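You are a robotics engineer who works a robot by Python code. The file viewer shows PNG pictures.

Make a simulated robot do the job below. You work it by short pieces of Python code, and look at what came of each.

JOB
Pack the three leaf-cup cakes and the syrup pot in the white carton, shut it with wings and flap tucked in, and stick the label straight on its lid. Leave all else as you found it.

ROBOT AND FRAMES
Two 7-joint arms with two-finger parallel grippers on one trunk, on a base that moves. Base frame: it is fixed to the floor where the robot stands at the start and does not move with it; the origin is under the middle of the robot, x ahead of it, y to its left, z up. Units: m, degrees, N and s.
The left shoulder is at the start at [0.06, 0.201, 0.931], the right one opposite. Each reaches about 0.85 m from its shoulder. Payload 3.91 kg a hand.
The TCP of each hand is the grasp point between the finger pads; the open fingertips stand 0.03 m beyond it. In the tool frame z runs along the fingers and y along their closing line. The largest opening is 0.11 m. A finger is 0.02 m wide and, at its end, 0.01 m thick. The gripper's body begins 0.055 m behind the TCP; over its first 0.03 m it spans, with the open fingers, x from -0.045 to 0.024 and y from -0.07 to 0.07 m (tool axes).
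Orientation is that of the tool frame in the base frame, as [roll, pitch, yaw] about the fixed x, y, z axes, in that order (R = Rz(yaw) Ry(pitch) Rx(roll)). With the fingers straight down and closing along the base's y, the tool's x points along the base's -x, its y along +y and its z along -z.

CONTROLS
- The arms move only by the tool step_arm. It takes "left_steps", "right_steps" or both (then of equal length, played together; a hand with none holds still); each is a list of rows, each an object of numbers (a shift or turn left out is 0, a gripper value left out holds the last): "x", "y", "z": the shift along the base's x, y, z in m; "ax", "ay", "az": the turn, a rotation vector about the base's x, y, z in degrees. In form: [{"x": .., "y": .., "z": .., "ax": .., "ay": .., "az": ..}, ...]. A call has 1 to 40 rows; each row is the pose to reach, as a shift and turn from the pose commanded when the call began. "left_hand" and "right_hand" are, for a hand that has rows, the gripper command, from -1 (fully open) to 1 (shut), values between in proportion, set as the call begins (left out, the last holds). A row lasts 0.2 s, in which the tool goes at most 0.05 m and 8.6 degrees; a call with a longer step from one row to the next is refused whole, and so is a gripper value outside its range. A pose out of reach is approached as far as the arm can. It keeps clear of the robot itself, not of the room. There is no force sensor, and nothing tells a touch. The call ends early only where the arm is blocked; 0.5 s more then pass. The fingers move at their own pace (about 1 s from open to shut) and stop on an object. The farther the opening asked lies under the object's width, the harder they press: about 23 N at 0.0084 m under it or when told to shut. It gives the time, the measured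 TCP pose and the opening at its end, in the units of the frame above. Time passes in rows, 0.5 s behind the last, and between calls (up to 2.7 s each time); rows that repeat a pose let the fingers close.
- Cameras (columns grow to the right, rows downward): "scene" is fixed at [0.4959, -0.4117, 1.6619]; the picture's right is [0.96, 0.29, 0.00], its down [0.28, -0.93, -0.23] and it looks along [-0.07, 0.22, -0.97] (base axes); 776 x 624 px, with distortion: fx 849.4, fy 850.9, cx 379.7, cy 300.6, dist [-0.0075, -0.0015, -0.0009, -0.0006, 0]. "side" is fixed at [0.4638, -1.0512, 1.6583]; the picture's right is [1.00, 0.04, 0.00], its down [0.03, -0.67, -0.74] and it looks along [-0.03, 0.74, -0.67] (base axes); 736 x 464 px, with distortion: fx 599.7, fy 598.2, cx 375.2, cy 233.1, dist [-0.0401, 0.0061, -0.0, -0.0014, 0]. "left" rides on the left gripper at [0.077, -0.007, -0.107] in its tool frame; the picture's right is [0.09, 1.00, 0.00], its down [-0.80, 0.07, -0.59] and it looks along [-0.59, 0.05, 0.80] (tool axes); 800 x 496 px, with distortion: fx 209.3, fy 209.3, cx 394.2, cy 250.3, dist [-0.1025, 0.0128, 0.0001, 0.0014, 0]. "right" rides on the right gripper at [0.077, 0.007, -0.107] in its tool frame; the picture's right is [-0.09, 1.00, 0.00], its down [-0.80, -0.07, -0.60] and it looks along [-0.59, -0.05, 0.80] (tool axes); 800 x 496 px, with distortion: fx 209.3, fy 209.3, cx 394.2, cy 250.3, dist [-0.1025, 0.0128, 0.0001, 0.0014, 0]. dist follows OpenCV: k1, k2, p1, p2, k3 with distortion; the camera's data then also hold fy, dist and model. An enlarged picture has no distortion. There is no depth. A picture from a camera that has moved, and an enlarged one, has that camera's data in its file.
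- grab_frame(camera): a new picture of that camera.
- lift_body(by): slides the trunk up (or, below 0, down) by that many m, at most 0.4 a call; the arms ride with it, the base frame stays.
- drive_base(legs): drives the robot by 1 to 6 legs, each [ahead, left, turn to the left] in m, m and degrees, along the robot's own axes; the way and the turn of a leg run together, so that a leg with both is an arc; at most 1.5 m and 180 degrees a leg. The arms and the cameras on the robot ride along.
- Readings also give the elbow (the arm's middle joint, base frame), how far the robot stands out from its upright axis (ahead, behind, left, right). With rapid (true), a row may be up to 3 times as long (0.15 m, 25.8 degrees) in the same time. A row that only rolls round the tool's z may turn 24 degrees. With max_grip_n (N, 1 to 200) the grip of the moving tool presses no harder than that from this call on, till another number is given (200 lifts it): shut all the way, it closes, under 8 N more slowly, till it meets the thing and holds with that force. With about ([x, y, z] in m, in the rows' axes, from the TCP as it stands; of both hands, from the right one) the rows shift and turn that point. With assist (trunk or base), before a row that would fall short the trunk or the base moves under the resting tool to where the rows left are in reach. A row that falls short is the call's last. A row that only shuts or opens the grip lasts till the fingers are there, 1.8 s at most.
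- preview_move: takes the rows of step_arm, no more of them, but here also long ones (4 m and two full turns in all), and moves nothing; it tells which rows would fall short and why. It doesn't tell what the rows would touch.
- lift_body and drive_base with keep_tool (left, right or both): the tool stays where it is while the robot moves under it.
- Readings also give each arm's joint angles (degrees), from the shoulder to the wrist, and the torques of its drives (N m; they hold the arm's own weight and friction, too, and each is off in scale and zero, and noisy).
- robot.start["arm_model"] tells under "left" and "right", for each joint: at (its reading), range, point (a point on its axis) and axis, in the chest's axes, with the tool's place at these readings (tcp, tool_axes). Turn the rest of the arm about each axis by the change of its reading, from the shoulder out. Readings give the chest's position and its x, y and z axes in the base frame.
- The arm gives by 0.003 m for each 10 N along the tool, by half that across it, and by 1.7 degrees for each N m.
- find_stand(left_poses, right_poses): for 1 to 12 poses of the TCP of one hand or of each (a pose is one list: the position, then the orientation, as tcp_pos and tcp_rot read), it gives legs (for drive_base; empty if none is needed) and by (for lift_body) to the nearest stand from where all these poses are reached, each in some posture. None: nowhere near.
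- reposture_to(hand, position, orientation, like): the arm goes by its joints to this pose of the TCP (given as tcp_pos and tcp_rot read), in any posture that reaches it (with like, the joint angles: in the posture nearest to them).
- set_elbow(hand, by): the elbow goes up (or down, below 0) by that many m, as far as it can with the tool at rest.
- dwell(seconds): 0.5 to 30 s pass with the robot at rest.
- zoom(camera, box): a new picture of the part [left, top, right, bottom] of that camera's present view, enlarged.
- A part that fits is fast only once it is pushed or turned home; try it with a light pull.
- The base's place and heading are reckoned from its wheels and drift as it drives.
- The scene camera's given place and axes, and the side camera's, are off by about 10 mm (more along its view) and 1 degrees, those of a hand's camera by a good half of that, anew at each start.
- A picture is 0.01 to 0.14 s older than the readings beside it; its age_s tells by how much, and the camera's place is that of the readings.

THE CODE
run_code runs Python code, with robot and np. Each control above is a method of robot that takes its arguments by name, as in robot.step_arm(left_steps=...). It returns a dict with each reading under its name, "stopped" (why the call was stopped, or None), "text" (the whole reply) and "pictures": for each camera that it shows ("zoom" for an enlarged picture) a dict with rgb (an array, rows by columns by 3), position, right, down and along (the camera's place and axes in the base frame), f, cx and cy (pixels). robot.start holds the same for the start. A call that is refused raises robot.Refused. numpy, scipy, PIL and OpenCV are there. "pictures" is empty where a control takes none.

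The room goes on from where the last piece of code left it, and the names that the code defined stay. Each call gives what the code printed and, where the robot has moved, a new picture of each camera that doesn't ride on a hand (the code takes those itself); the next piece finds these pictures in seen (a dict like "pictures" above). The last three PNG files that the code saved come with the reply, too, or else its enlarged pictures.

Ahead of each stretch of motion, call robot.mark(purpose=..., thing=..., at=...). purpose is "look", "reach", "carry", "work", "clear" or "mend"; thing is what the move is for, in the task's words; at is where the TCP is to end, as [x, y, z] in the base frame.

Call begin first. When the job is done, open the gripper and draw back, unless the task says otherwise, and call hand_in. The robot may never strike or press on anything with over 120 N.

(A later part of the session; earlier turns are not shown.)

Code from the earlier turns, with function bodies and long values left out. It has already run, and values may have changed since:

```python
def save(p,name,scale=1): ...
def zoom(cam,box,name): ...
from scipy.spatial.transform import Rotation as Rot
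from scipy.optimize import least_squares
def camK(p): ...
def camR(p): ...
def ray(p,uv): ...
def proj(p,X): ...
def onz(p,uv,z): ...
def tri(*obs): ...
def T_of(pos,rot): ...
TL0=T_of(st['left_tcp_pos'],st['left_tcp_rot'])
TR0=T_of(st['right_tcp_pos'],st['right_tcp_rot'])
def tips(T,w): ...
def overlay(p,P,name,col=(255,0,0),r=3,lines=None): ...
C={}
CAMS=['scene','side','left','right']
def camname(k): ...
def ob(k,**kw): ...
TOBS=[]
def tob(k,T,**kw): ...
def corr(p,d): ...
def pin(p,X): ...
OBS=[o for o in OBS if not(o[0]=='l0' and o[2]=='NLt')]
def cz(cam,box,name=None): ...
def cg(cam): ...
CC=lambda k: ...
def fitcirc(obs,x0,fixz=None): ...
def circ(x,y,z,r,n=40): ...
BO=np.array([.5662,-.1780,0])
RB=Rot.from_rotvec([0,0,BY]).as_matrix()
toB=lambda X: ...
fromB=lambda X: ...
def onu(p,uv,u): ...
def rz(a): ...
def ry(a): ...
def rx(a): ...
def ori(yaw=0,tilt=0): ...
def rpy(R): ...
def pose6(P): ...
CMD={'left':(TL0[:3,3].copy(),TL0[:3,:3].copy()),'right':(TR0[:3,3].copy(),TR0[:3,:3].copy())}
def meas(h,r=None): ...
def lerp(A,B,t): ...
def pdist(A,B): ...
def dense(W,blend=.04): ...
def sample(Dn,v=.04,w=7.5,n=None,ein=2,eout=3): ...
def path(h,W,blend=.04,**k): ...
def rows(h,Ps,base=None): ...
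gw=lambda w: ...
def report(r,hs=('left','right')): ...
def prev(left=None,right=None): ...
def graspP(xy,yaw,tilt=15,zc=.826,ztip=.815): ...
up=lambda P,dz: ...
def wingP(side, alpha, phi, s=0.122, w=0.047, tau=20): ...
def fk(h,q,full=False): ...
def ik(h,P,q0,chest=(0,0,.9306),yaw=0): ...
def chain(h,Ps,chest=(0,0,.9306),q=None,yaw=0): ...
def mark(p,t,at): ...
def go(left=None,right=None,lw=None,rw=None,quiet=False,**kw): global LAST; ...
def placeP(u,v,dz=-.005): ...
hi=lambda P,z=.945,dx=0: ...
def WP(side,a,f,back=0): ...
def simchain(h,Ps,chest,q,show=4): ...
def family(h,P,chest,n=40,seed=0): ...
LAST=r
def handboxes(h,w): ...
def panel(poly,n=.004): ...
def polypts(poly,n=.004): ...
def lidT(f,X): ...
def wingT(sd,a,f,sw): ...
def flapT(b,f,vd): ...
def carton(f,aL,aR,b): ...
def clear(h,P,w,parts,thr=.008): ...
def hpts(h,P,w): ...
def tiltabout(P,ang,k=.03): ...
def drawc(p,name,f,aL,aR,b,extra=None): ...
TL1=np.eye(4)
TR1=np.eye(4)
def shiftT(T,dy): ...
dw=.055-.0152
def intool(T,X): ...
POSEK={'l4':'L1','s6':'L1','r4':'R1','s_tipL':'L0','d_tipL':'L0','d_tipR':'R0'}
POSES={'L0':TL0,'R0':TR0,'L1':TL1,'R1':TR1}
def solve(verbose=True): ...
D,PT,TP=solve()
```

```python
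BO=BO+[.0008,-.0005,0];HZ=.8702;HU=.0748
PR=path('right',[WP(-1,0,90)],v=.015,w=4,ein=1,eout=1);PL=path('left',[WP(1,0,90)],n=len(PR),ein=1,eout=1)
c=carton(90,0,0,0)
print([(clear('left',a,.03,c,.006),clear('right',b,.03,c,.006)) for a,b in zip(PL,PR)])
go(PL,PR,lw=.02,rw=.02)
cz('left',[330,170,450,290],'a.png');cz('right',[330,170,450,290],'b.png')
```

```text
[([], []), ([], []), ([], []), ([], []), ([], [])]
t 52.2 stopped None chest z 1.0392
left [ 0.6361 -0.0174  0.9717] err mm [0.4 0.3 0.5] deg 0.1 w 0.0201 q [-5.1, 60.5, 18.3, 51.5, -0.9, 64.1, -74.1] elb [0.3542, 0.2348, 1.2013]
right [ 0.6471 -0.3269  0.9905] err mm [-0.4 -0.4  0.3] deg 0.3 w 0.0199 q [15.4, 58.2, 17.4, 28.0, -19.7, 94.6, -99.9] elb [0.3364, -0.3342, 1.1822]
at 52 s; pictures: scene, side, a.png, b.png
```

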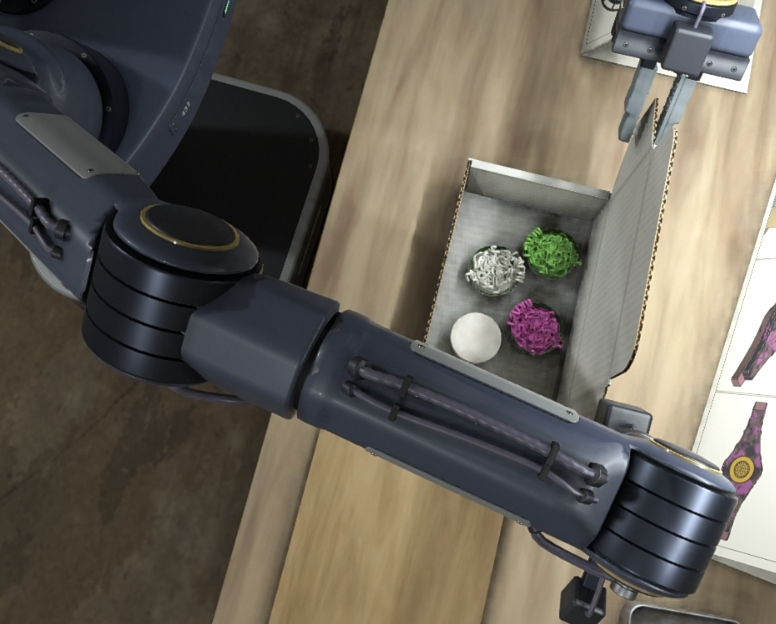

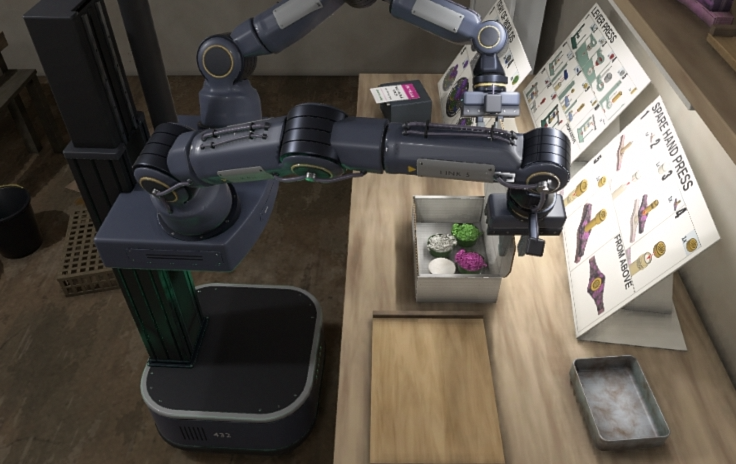

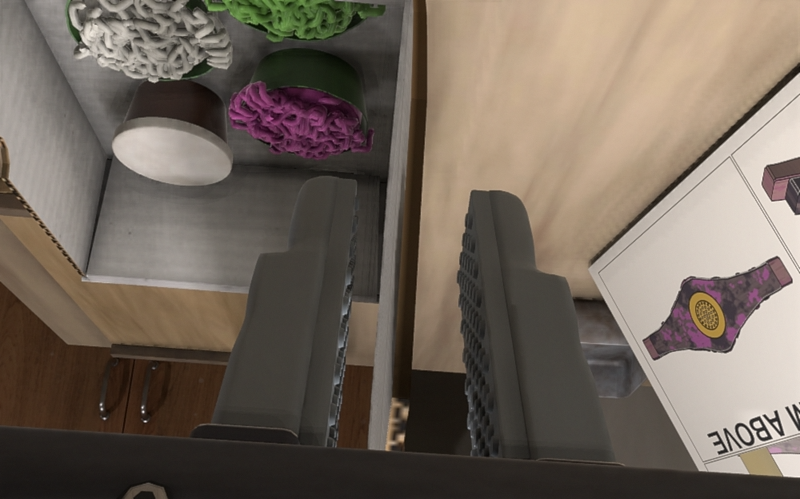

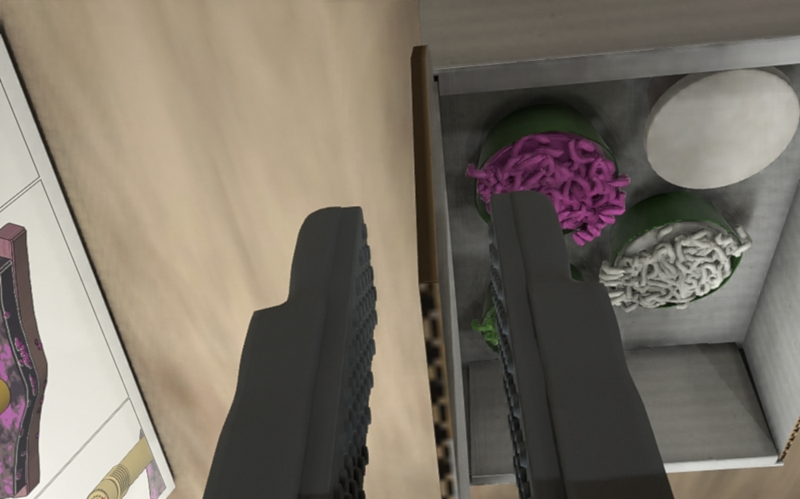

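```python
go(lw=0,rw=0,max_grip_n=7)
def ease(a,b,n):
    k=np.arange(n);p=np.minimum(1,np.minimum((k+1)/3,(n-k)/3));return a+(b-a)*np.cumsum(p)/p.sum()
al=ease(0,96,17)
mark('work','wings of the carton',WP(-1,96,90)[0])
go([WP(1,a,90) for a in al],[WP(-1,a,90) for a in al])
zl=cz('left',[270,90,520,290]);zr=cz('right',[270,90,520,290]);zs=cz('side',[390,105,550,315])
drawc(zl,'a.png',90,96,96,0);drawc(zr,'b.png',90,96,96,0);drawc(zs,'c.png',90,96,96,0)
```

```text
t 54.5 stopped None chest z 1.0392
left [ 0.6358 -0.018   0.9723] err mm [ 0.1 -0.3  1.1] deg 0.1 w 0.0024 q [-5.1, 60.5, 18.4, 51.4, -0.9, 64.3, -74.1] elb [0.3542, 0.2348, 1.2013]
right [ 0.6469 -0.3272  0.9901] err mm [-0.6 -0.7 -0.1] deg 0.3 w 0.0026 q [15.5, 58.2, 17.5, 28.1, -19.6, 94.6, -100.0] elb [0.3364, -0.3342, 1.1822]
t 59.2 stopped None chest z 1.0379
left [ 0.5853 -0.0804  0.9719] err mm [ 0.  -2.1  0.7] deg 0.1 w 0.0024 q [-65.2, 65.8, -50.9, 76.6, 6.7, 35.4, 40.7] elb [0.1899, -0.0144, 1.2652]
right [ 0.5996 -0.2763  0.9896] err mm [-0.3  1.2 -0.6] deg 0.4 w 0.0026 q [-2.7, 34.7, -7.1, 76.6, -19.4, 53.4, 8.0] elb [0.2514, -0.286, 1.3028]
at 59 s; pictures: scene, side, a.png, b.png, c.png
```

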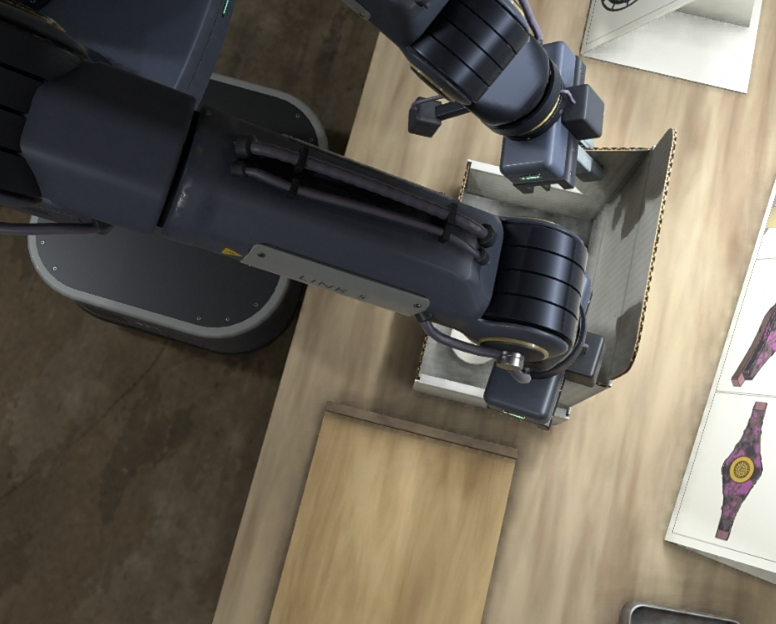

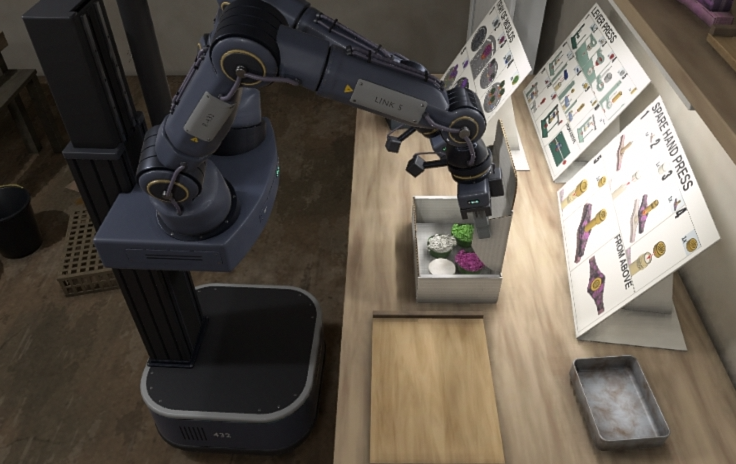

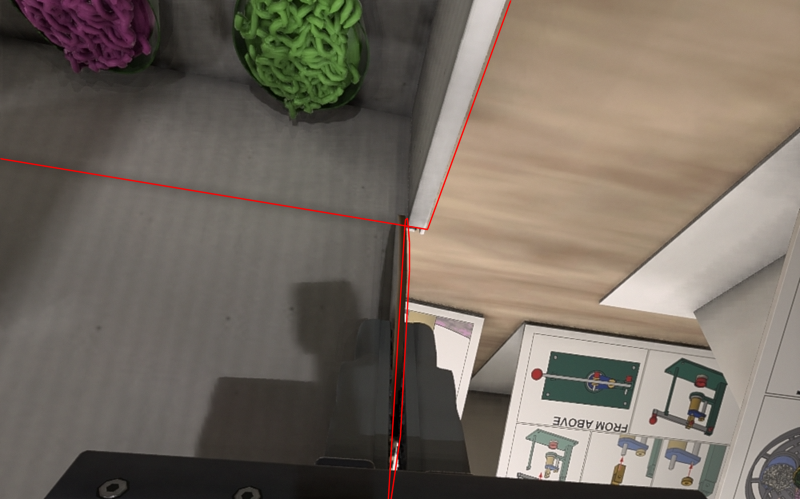

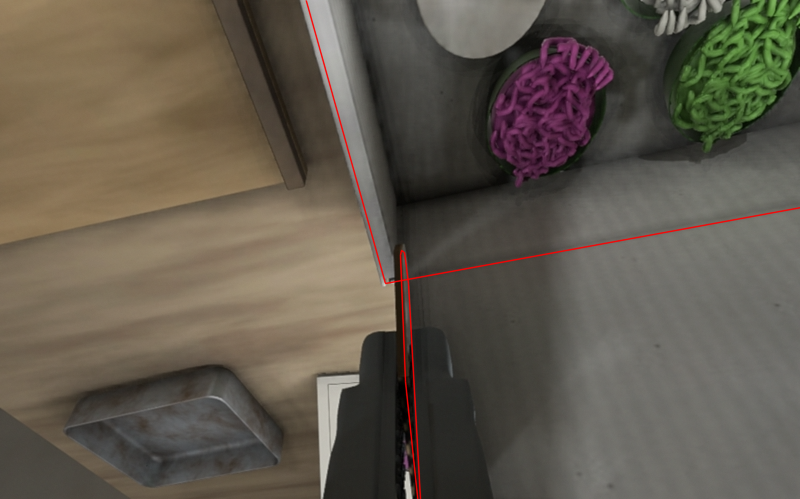

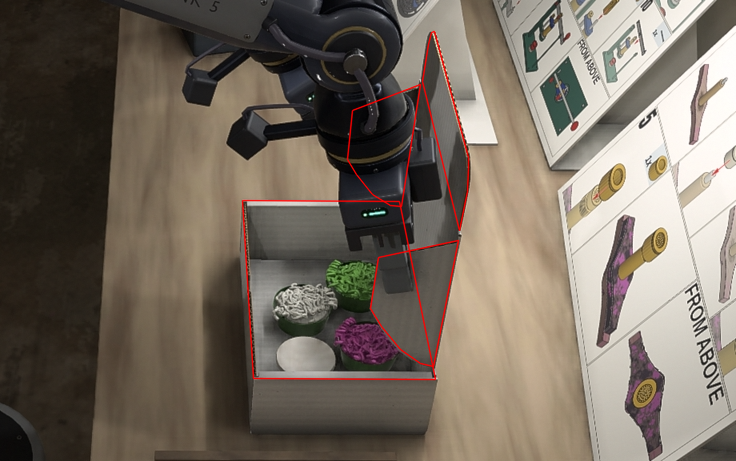

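```python
fs=ease(90,45.5,12)
r=prev([WP(1,96,f) for f in fs],[WP(-1,96,f) for f in fs])
ch=np.array(LAST['chest position'])
QL=simchain('left',[WP(1,96,f) for f in fs],ch,np.array(LAST['left_joint angles']),3)
QR=simchain('right',[WP(-1,96,f) for f in fs],ch,np.array(LAST['right_joint angles']),3)
for q0 in([-45,55,-20,77,-15,40,60],[-30,55,0,77,-35,50,70]):
    q=ik('left',WP(1,96,90),np.array(q0,float),ch)[0]
    simchain('left',[WP(1,96,f) for f in fs],ch,q,3)
```

```text
every row is in reach
left maxerr 0.0 max step [4. 8. 3. 4. 5. 6. 4.]
    0 [-66.  67. -52.  78.   7.  33.  42.] [ 0.19 -0.02  1.26] [ 0.46 -0.1   1.13]
    3 [-76.  73. -59.  90.   8.  17.  50.] [ 0.14 -0.06  1.24] [ 0.41 -0.1   1.09]
    6 [-86.  88. -67.  98.  14.   4.  60.] [ 0.08 -0.11  1.16] [ 0.36 -0.1   1.03]
    9 [-95. 109. -74. 101.  26.  -1.  70.] [ 0.04 -0.14  1.04] [ 0.33 -0.1   0.96]
    11 [-97. 118. -76. 101.  32.  -0.  72.] [ 0.02 -0.13  0.99] [ 0.33 -0.1   0.94]
right maxerr 0.0 max step [ 4.  3.  7.  7.  3. 10.  2.]
    0 [ -3.  34.  -7.  78. -20.  51.   8.] [ 0.25 -0.29  1.3 ] [ 0.54 -0.27  1.19]
    3 [ -3.  27. -10.  95. -24.  29.  12.] [ 0.21 -0.3   1.32] [ 0.48 -0.28  1.16]
    6 [-11.  25. -24. 111. -28.   2.  18.] [ 0.2  -0.28  1.34] [ 0.41 -0.28  1.11]
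    9 [-15.  30. -33. 122. -21. -28.  13.] [ 0.22 -0.26  1.33] [ 0.37 -0.28  1.05]
    11 [-13.  33. -34. 125. -20. -39.  11.] [ 0.24 -0.26  1.32] [ 0.35 -0.28  1.03]
left maxerr 0.0 max step [6. 8. 7. 4. 5. 6. 6.]
    0 [-56.  59. -31.  78. -27.  35.  64.] [0.22 0.03 1.29] [ 0.46 -0.1   1.13]
    3 [-71.  66. -48.  90. -31.  19.  81.] [ 0.16 -0.03  1.27] [ 0.41 -0.1   1.09]
    6 [-85.  86. -65.  98. -24.   4.  96.] [ 0.09 -0.11  1.18] [ 0.36 -0.1   1.03]
    9 [-95. 110. -74. 101. -11.  -1. 107.] [ 0.03 -0.14  1.04] [ 0.33 -0.1   0.96]
    11 [-97. 118. -76. 101.  -5.  -0. 110.] [ 0.02 -0.13  0.99] [ 0.33 -0.1   0.94]
left maxerr 0.0 max step [ 8.  3. 10.  4.  9. 14. 14.]
    0 [-44.  55. -10.  78. -52.  43.  79.] [0.26 0.09 1.29] [ 0.46 -0.1   1.13]
    3 [-57.  57. -24.  90. -69.  32. 106.] [0.22 0.04 1.29] [ 0.41 -0.1   1.09]
    6 [-68.  66. -35.  98. -95.  31. 145.] [ 0.18 -0.02  1.27] [ 0.36 -0.1   1.03]
    9 [ -59.   70.  -20.  101. -115.   57.  163.] [ 0.22 -0.02  1.24] [ 0.33 -0.1   0.96]
    11 [ -49.   71.   -7.  101. -123.   72.  161.] [0.27 0.01 1.22] [ 0.33 -0.1   0.94]
at 59 s; pictures: scene, side
```

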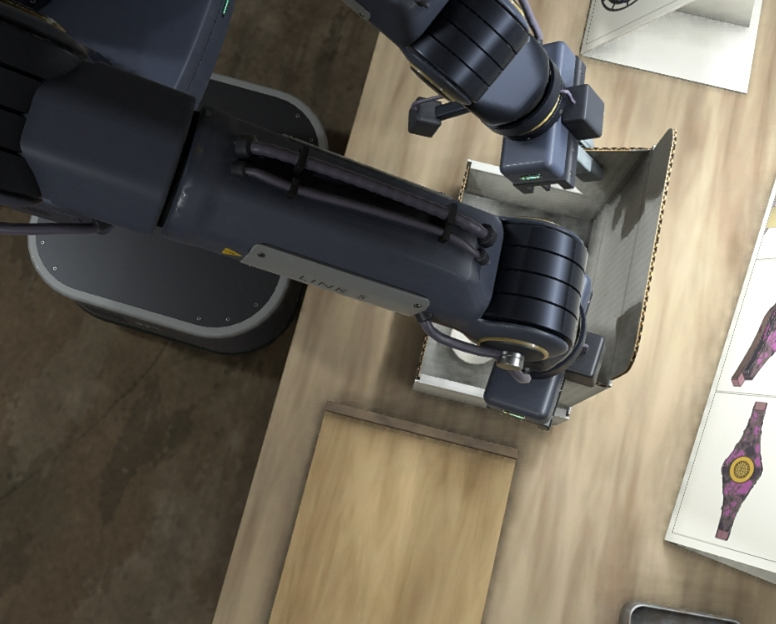

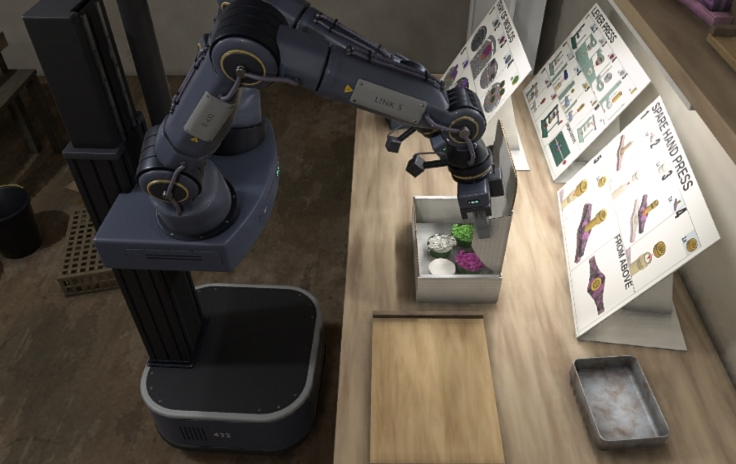

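```python
fs=ease(90,64,9)
mark('work','lid and wings of the carton',WP(-1,96,45.5)[0])
go([WP(1,96,f) for f in fs],[WP(-1,96,f) for f in fs])
zl=cz('left',[320,140,480,290],'a.png');zr=cz('right',[320,140,480,290],'b.png');zs=cz('side',[390,150,550,315])
drawc(zs,'c.png',64,96,96,0)
```

```text
t 61.5 stopped None chest z 1.0379
left [ 0.546  -0.0798  0.9401] err mm [-0.3 -0.   2.2] deg 0.5 w 0.0025 q [-85.8, 86.4, -66.7, 98.2, 12.0, 3.7, 60.3] elb [0.088, -0.1067, 1.1749]
right [ 0.551  -0.279   0.9605] err mm [-0.9  0.3  2.5] deg 0.4 w 0.0026 q [-11.6, 24.3, -23.2, 110.6, -32.0, 3.2, 21.7] elb [0.1971, -0.2822, 1.3403]
at 61 s; pictures: scene, side, a.png, b.png, c.png
```

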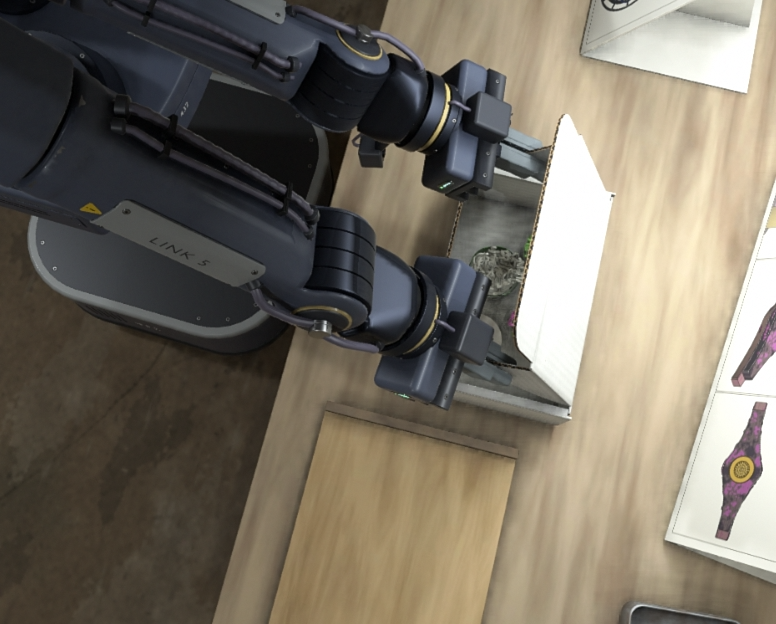

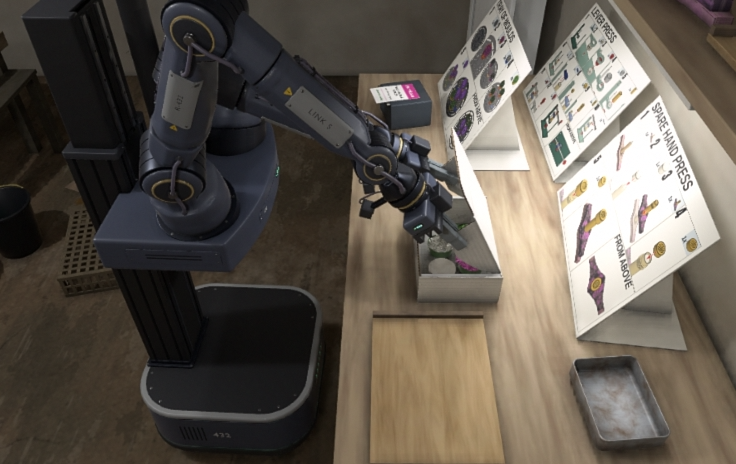

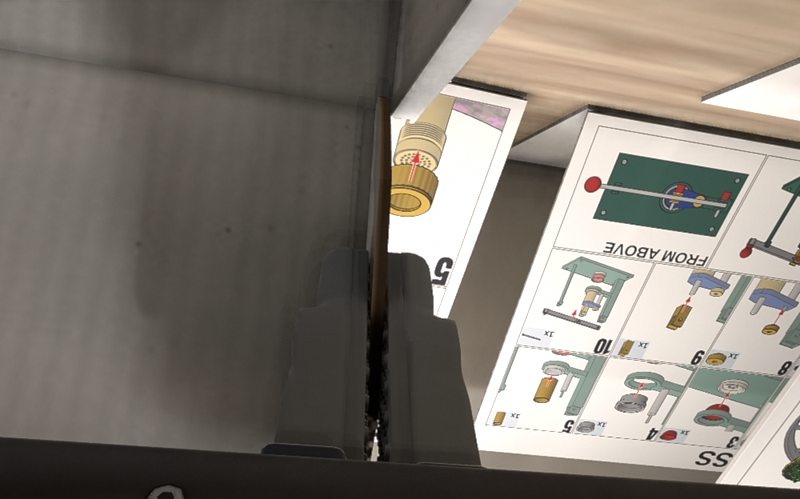

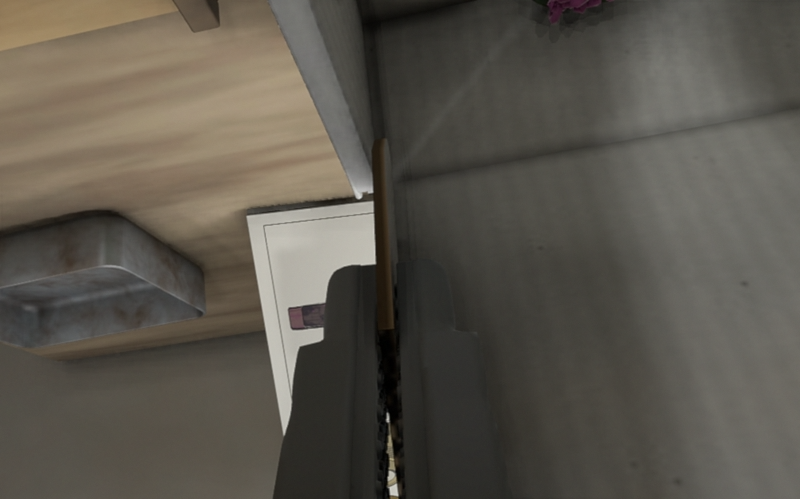

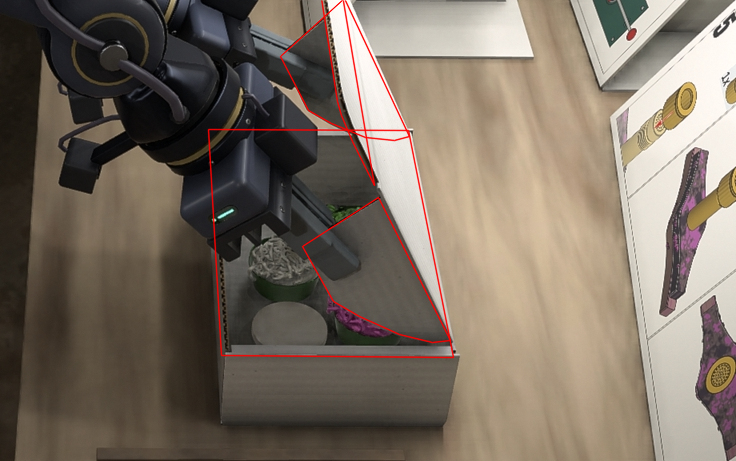

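```python
r=robot.set_elbow(hand='left',by=.09);LAST=r;print(r['text']);report(r)
fs=ease(64,45.5,8)
ch=np.array(LAST['chest position'])
QL=simchain('left',[WP(1,96,f) for f in fs],ch,np.array(LAST['left_joint angles']),2)
r=prev([WP(1,96,f) for f in fs],[WP(-1,96,f) for f in fs])
zs=cz('side',[390,150,550,315]);drawc(zs,'c.png',64,96,96,0)
```

```text
time_s: 63.9
left_tcp_pos: [0.5458, -0.08, 0.9401]
left_tcp_rot: [-174.6, 62.3, -168.0]
left_grip_width: 0.0024
left_joint angles: [-73.3, 69.3, -43.1, 98.1, -90.7, 24.0, 145.5]
left_joint torques: [-2.09, -12.87, -2.41, -2.83, 0.14, 0.14, 0.13]
left_elbow: [0.149, -0.0424, 1.2561]
right_tcp_pos: [0.551, -0.2788, 0.9601]
right_tcp_rot: [176.7, 40.7, 174.8]
right_grip_width: 0.0026
right_joint angles: [-11.1, 24.7, -22.8, 110.5, -31.9, 3.4, 21.6]
right_joint torques: [-4.02, -10.72, 1.63, -5.25, 0.03, -0.93, -0.02]
right_elbow: [0.1984, -0.2808, 1.3376]
trunk travel left (down, up): [-0.485, 0.105]
robot x, y, heading: [-0.0003, 0.0008, 0.0]
stands out: [0.579, 0.287, 0.292, 0.341]
chest position: [0.0018, -0.0024, 1.0407]
chest axes: [[1.0, 0.0, -0.0016], [0.0, 1.0, 0.0013], [0.0016, -0.0013, 1.0]]
t 63.9 stopped None chest z 1.0407
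left [ 0.5458 -0.08    0.9401] err mm [-0.5 -0.2  2.2] deg 0.6 w 0.0024 q [-73.3, 69.3, -43.1, 98.1, -90.7, 24.0, 145.5] elb [0.149, -0.0424, 1.2561]
right [ 0.551  -0.2788  0.9601] err mm [-0.9  0.5  2.1] deg 0.2 w 0.0026 q [-11.1, 24.7, -22.8, 110.5, -31.9, 3.4, 21.6] elb [0.1984, -0.2808, 1.3376]
left maxerr 0.0 max step [ 7.  2. 10.  1.  6. 12.  7.]
    0 [-73.  70. -43.  98. -92.  24. 148.] [ 0.15 -0.05  1.25] [ 0.36 -0.1   1.03]
    2 [ -74.   73.  -42.  100. -101.   30.  160.] [ 0.15 -0.06  1.24] [ 0.35 -0.1   1.  ]
    4 [ -62.   70.  -23.  101. -113.   53.  163.] [ 0.21 -0.02  1.25] [ 0.34 -0.1   0.97]
    6 [ -50.   71.   -9.  101. -122.   70.  161.] [0.26 0.01 1.23] [ 0.33 -0.1   0.95]
    7 [ -48.   71.   -6.  101. -124.   73.  161.] [0.27 0.01 1.22] [ 0.33 -0.1   0.94]
every row is in reach
at 64 s; pictures: scene, side, c.png
```

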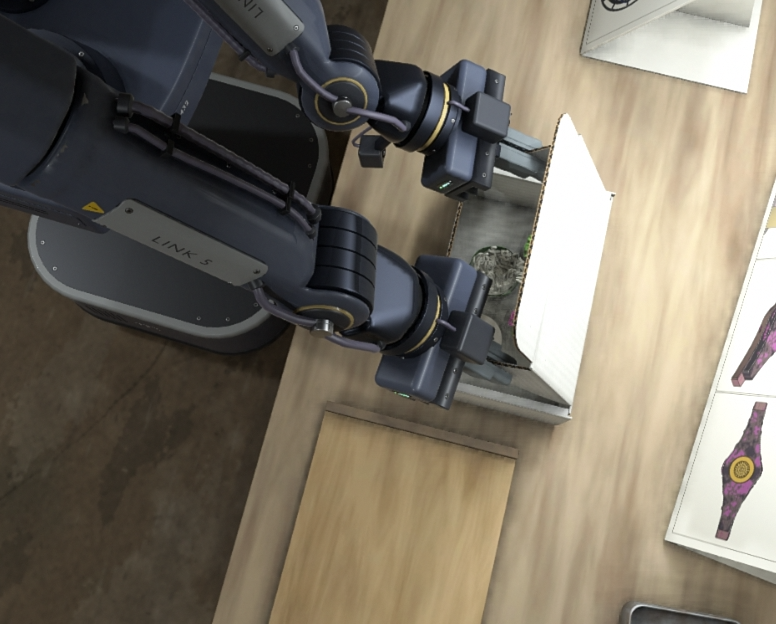

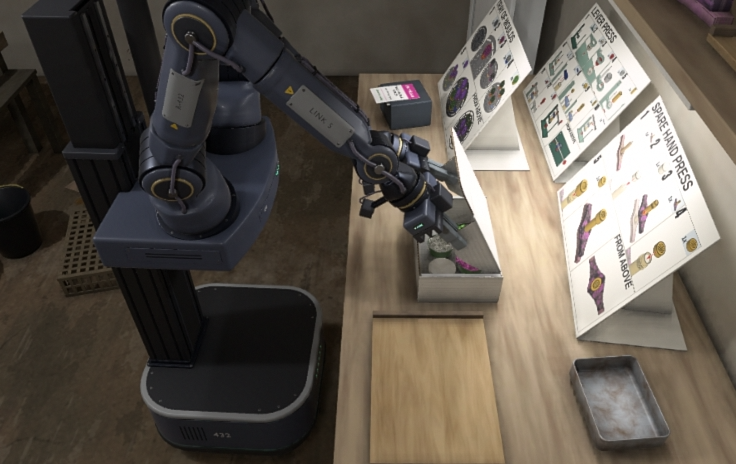

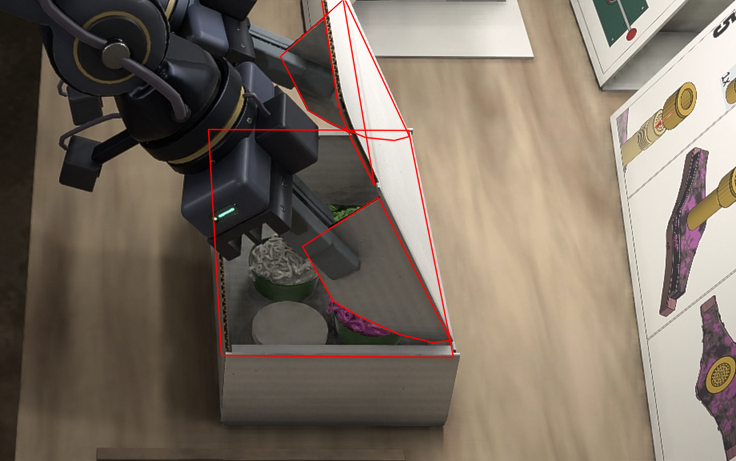

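```python
go([WP(1,96,f) for f in fs],[WP(-1,96,f) for f in fs])
zl=cz('left',[320,130,480,290],'a.png');zs=cz('side',[390,170,540,315]);drawc(zs,'b.png',45.5,96,96,0)
zs=cz('scene',[380,130,660,450]);drawc(zs,'c.png',45.5,96,96,0)
```

```text
t 65.9 stopped None chest z 1.0403
left [ 0.5295 -0.0814  0.9067] err mm [-0.1 -1.   1.4] deg 0.5 w 0.0025 q [-69.1, 77.7, -31.5, 101.2, -112.5, 53.2, 172.9] elb [0.1794, -0.0635, 1.2126]
right [ 0.5275 -0.28    0.9239] err mm [-1.4  0.2  0.2] deg 0.3 w 0.0026 q [-19.4, 36.3, -41.6, 125.1, -23.2, -41.5, 18.0] elb [0.2487, -0.2326, 1.321]
at 66 s; pictures: scene, side, a.png, b.png, c.png
```

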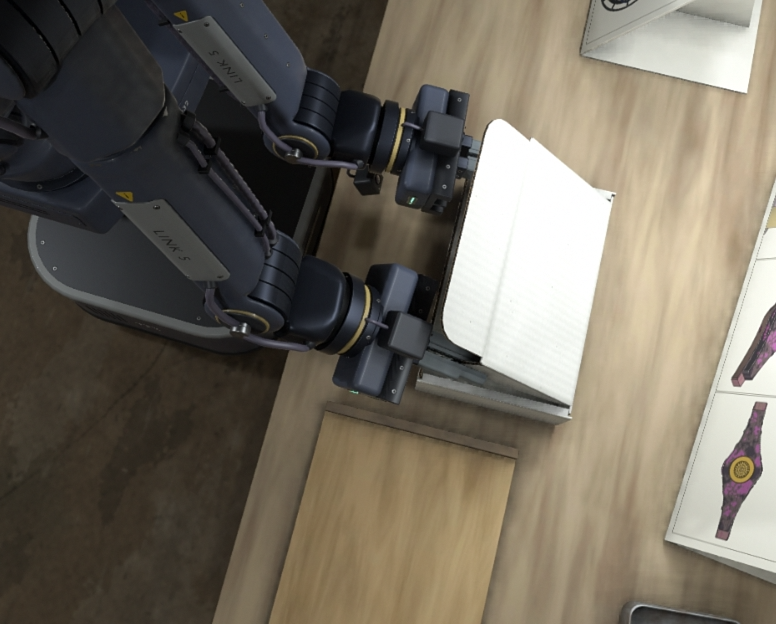

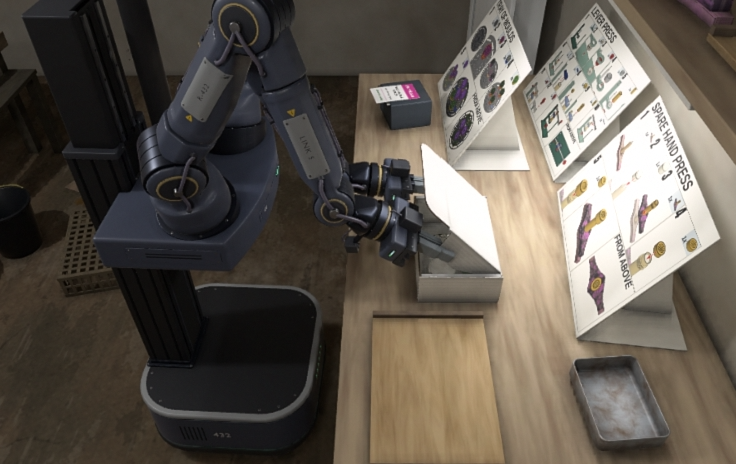

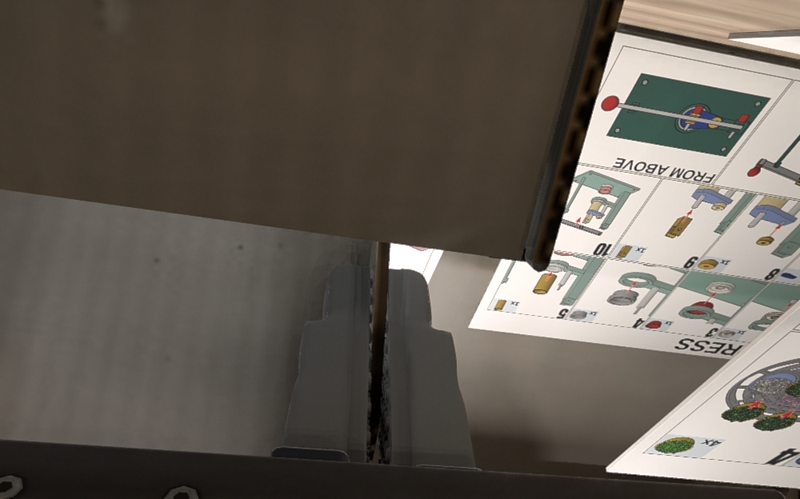

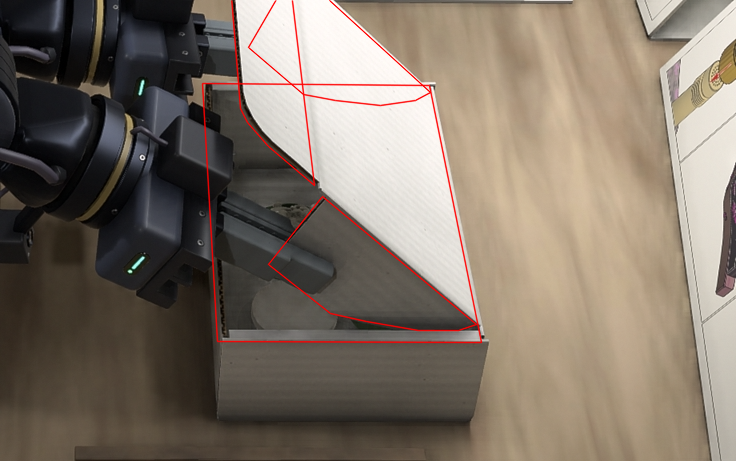

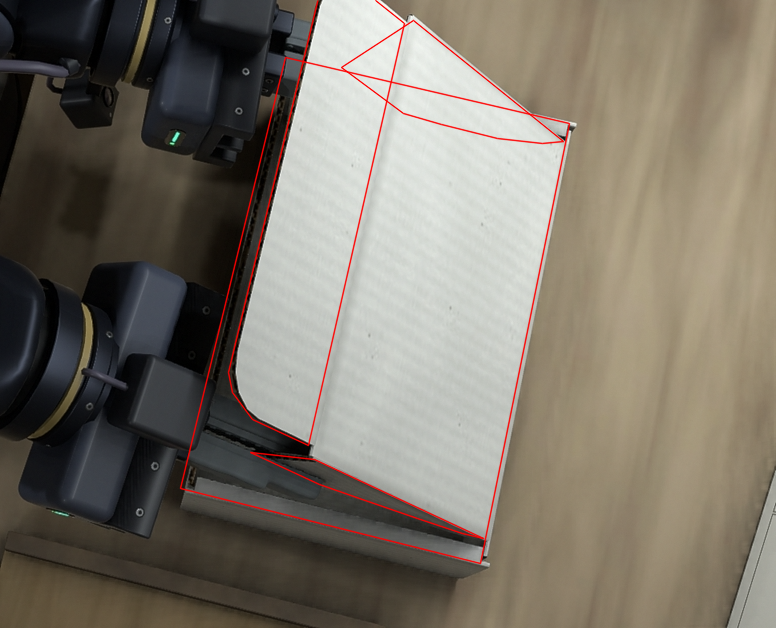

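```python
s7=cz('scene',[405,320,585,440],'a.png');d7=cz('side',[408,205,510,310],'b.png');s8=cz('scene',[470,105,630,230],'c.png')
```

```text
at 66 s; pictures: a.png, b.png, c.png
```

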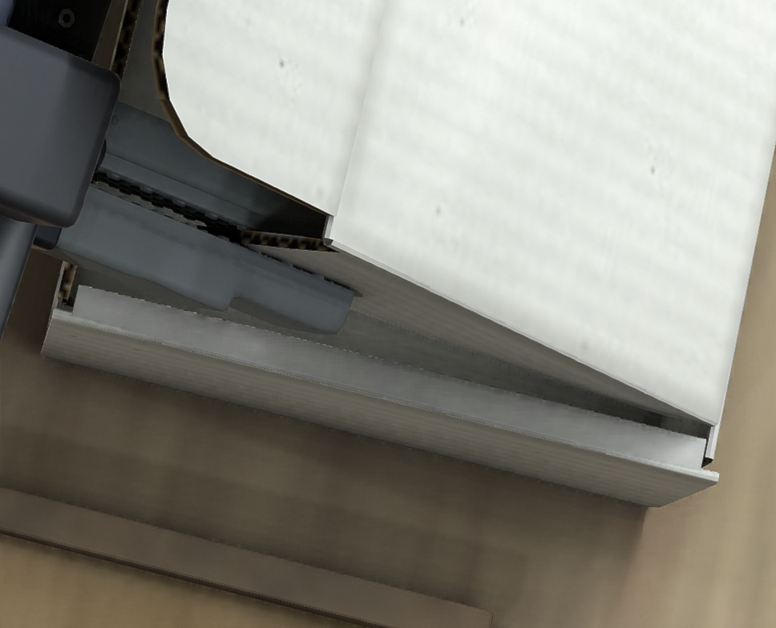

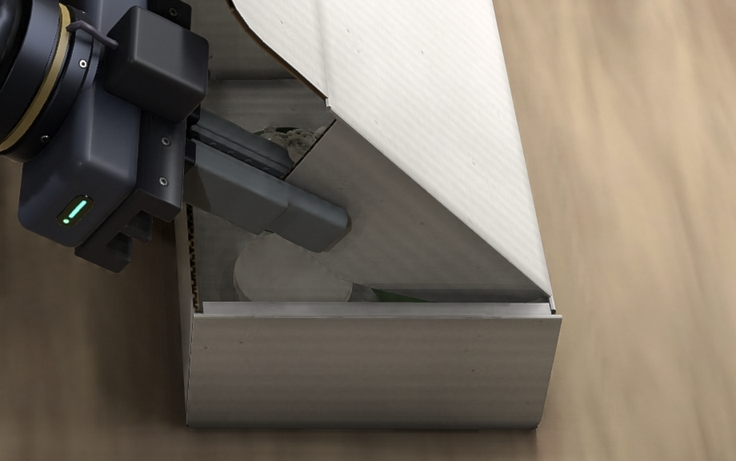

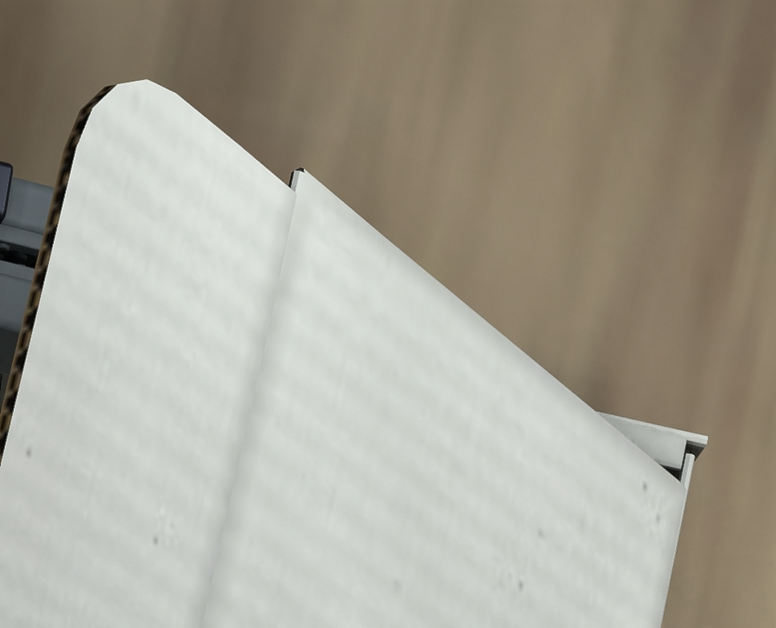

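```python
for n,(a,b) in dict(NRt=((53,310),(193,317)),FRt=((718,476),(561,317)),NRi=((79,286),(202,302)),NRb=((41,354),(187,426)),FRb=((653,507),(538,429)),crease=((332,215),(328,97)),lidrearR=((714,426),(552,296))).items():
    X,e=tri((s7,a),(d7,b));print(n,toB(X),e)
print('FLt',toB(onz(s8,(708,436),.8702)))
print('model crease',toB(flapT(0,45.5,[-.1005,0])))
```

```text
NRt [-0.0722 -0.1164  0.8684] [0. 0.]
FRt [ 0.079  -0.1164  0.8699] [0.0001 0.0001]
NRi [-0.068  -0.11    0.8707] [0.0002 0.0002]
NRb [-0.0717 -0.1178  0.8022] [0.0001 0.0001]
FRb [ 0.0788 -0.1175  0.8014] [0.0001 0.0001]
crease [-0.0245 -0.1006  0.9762] [0.0002 0.0002]
lidrearR [ 0.0762 -0.1061  0.8715] [0.0003 0.0003]
FLt [0.0787 0.1169 0.8702]
model crease [[-0.0268 -0.1005  0.9736]]
at 66 s; pictures: none, as the robot has not moved
```

```python
BO=BO+RB@[.0033,0,0];HU=.0733;HZ=.870;LS=.1445;PH=46.0
FLAP=[(-.1005,0),(-.1005,.040),(-.094,.056),(-.087,.061),(.087,.061),(.094,.056),(.1005,.040),(.1005,0)];fp_=polypts(FLAP)
TH=.0015
def flapOut(b,f,d,v=0,off=TH):
    return lidT(f,np.array([0,v,LS])+ry(-b)@np.array([off,0,d]))[0]
def calP(b,f,w,d=.031,g=0,v=0,lift=0):
    R=RB@ry(-g)@ori(90,0)
    rel=b-f-g   # flap's slope against the fingertip's end face
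    if rel<0: c=np.array([0,w/2+.009,.03]);X=flapOut(b,f,d+.009,v)
    else: c=np.array([0,w/2,.03]);X=flapOut(b,f,d,v)
    return X-R@c+[0,0,lift],R
def fargap(P,f,w):
    X=P[0]+P[1]@np.array([0,-w/2,.03]);L=(toB(X)-[HU,0,HZ])@ry(-(90-f));return L[0]-TH,L[2]
for w in(.05,.055,.06):
    print(w,[np.round(fargap(calP(b,PH,w),PH,w),4) for b in(80,90,98,104,111)])
WC=.055
R0c=CMD['right'];C0=calP(0,PH,WC)
W1=(R0c[0]-.048*R0c[1][:,2],R0c[1])
W2=(fromB([-.095,-.168,1.005]),lerp(R0c,C0,.4)[1])
W3=(fromB([toB(C0[0])[0]-.015,-.07,1.085]),lerp(R0c,C0,.85)[1])
PR=path('right',[W1,W2,W3,up(C0,.03),up(C0,.004)],blend=[.015,.03,.04,.02],v=.035,w=7.8)
c=carton(PH,96,90,0);c['L']=hpts('left',CMD['left'],.003)
for i,P in enumerate(PR): print(i,toB(P[0]),clear('right',P,WC if i>2 else .02,c,.012))
prev(right=PR+[calP(b,PH,WC) for b in np.linspace(0,100,8)])
```

```text
0.05 [array([0.0042, 0.1166]), array([0.0035, 0.1113]), array([0.0036, 0.1069]), array([0.004 , 0.1037]), array([0.005 , 0.1001])]
0.055 [array([0.0078, 0.1132]), array([0.0071, 0.1078]), array([0.0072, 0.1035]), array([0.0076, 0.1002]), array([0.0086, 0.0966])]
0.06 [array([0.0114, 0.1097]), array([0.0107, 0.1043]), array([0.0108, 0.1   ]), array([0.0112, 0.0968]), array([0.0122, 0.0931])]
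0 [-0.0548 -0.0999  0.9294] [('wR', 'tip-', 4.2), ('wR', 'fin-', 8.7)]
1 [-0.074  -0.0993  0.9407] [('wR', 'tip-', 6.9)]
2 [-0.0877 -0.1088  0.9563] []
3 [-0.0892 -0.1206  0.966 ] []
4 [-0.0906 -0.1323  0.9756] []
5 [-0.0921 -0.1441  0.9853] []
6 [-0.0926 -0.1536  0.9952] []
7 [-0.0906 -0.157   1.0056] []
8 [-0.0854 -0.1525  1.0167] []
9 [-0.0764 -0.1389  1.0287] []
10 [-0.0669 -0.1241  1.0408] [('flap', 'tip+', 5.7)]
11 [-0.0575 -0.1093  1.0529] [('flap', 'tip+', 3.2)]
12 [-0.048  -0.0945  1.0649] [('flap', 'tip+', 11.3)]
13 [-0.0389 -0.0774  1.0741] []
14 [-0.0304 -0.056   1.0778] []
15 [-0.0232 -0.0275  1.0721] []
16 [-0.0185 -0.0057  1.0615] []
17 [-0.0173 -0.0001  1.0461] [('flap', 'tip+', 9.5)]
18 [-0.0173 -0.      1.0378] [('flap', 'tip+', 3.6)]
every row is in reach
at 66 s; pictures: scene, side
```

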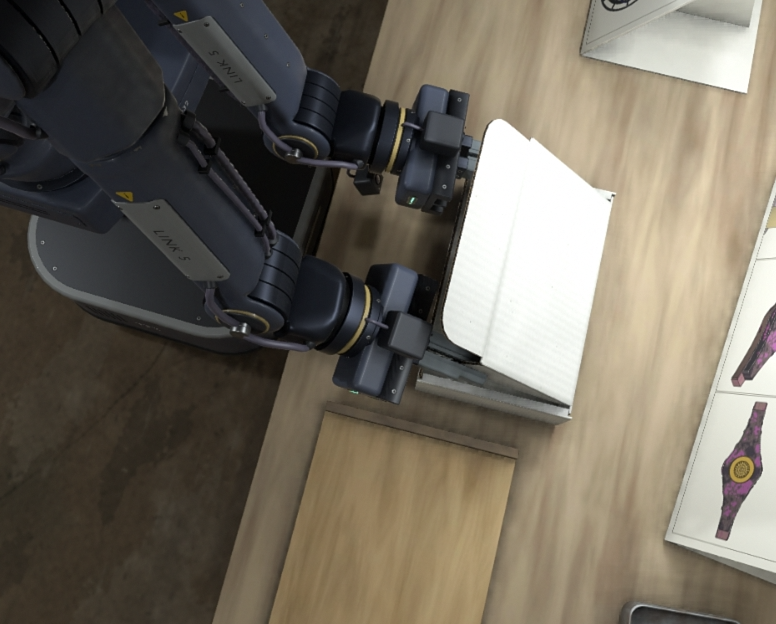

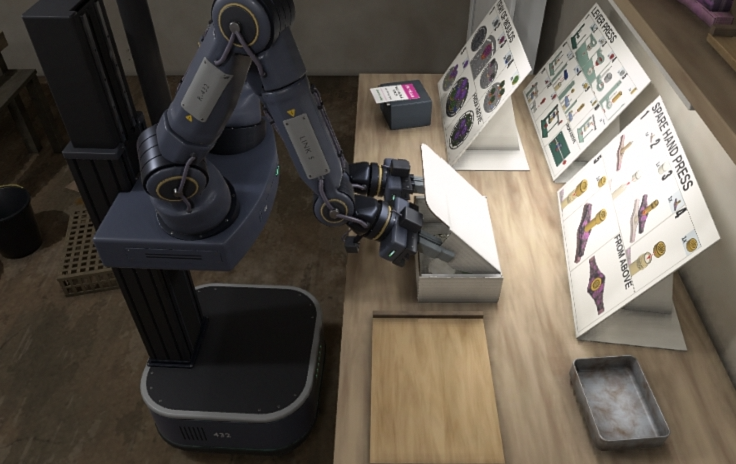

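```python
WC=.047;C0=calP(0,PH,WC)
W2=(fromB([-.095,-.168,1.03]),lerp(R0c,C0,.45)[1])
W3=(fromB([toB(C0[0])[0]-.015,-.075,1.095]),lerp(R0c,C0,.85)[1])
PR=path('right',[W1,W2,W3,up(C0,.03),up(C0,.004)],blend=[.015,.03,.04,.02],v=.035,w=7.8)
print([(i,clear('right',P,WC,c,.012)) for i,P in enumerate(PR) if clear('right',P,WC,c,.012)])
mark('clear','right wing of the carton',W1[0])
go(rw=WC)
cz('side',[408,205,510,310],'a.png');cz('scene',[405,320,585,440],'b.png')
prev(right=PR)
```

```text
[(17, [('flap', 'tip+', 9.5)]), (18, [('flap', 'tip+', 3.6)])]
t 66.8 stopped None chest z 1.0402
right [ 0.5274 -0.2797  0.924 ] err mm [-1.5  0.5  0.3] deg 0.3 w 0.0467 q [-19.3, 36.1, -41.5, 125.1, -23.3, -41.4, 18.1] elb [0.2481, -0.2359, 1.3197]
every row is in reach
at 67 s; pictures: scene, side, a.png, b.png
```

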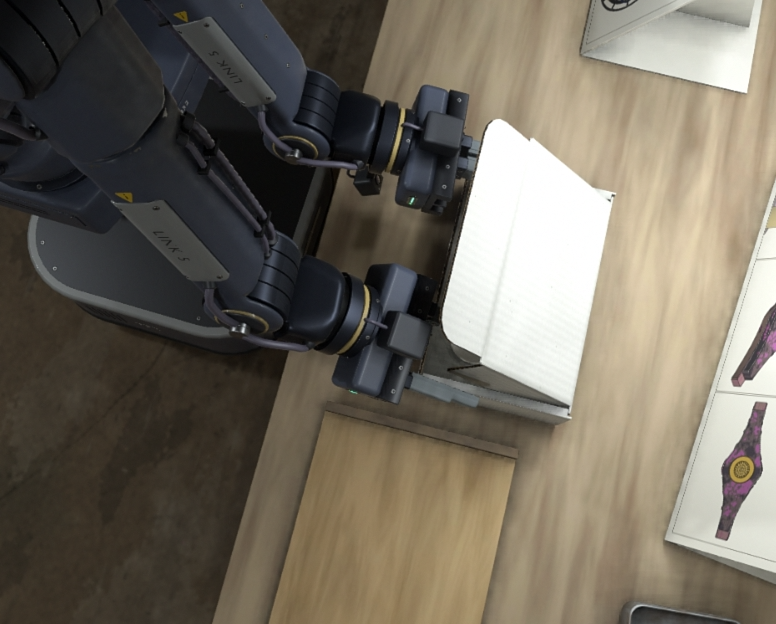

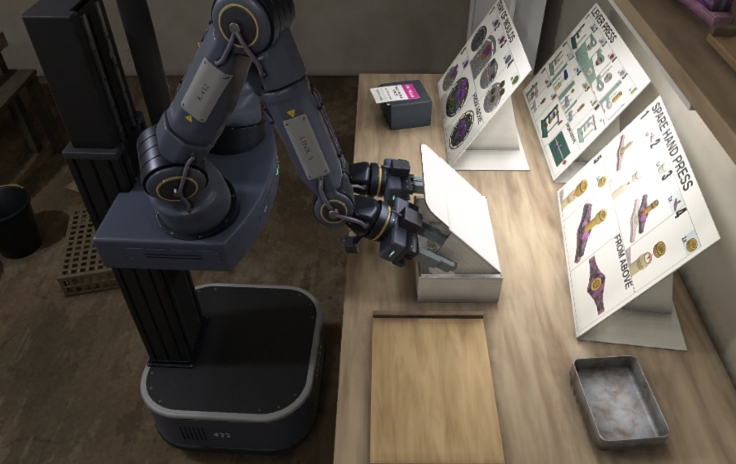

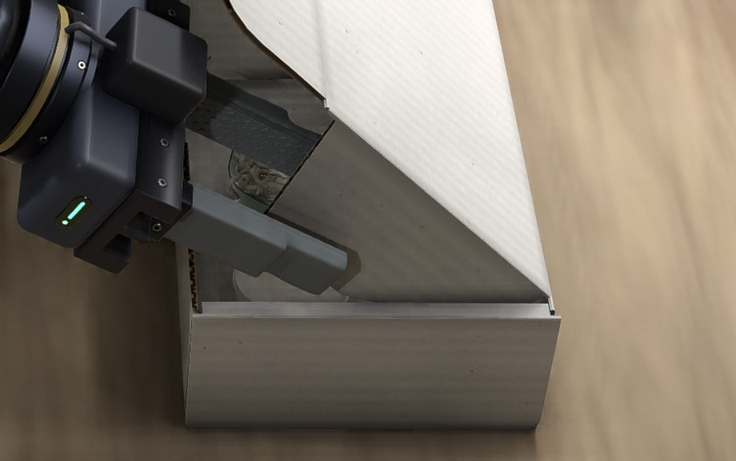

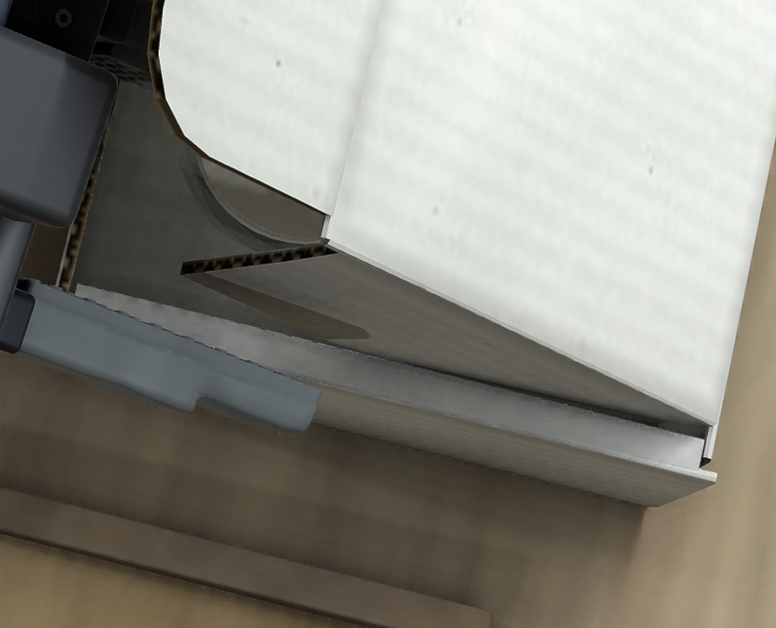

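```python
mark('reach','front flap of the carton',C0[0])
go(right=PR)
zr=cz('right',[270,110,520,290]);drawc(zr,'a.png',PH,96,88,0)
zs=cz('side',[380,130,540,315]);drawc(zs,'b.png',PH,96,88,0)
```

```text
t 73.0 stopped None chest z 1.0399
right [ 0.5494 -0.1803  1.0377] err mm [ 0.4 -1.1 -0.1] deg 0.4 w 0.0467 q [14.8, 42.4, 45.6, 71.4, -46.9, 87.9, -60.7] elb [0.2819, -0.341, 1.2525]
at 73 s; pictures: scene, side, a.png, b.png
```

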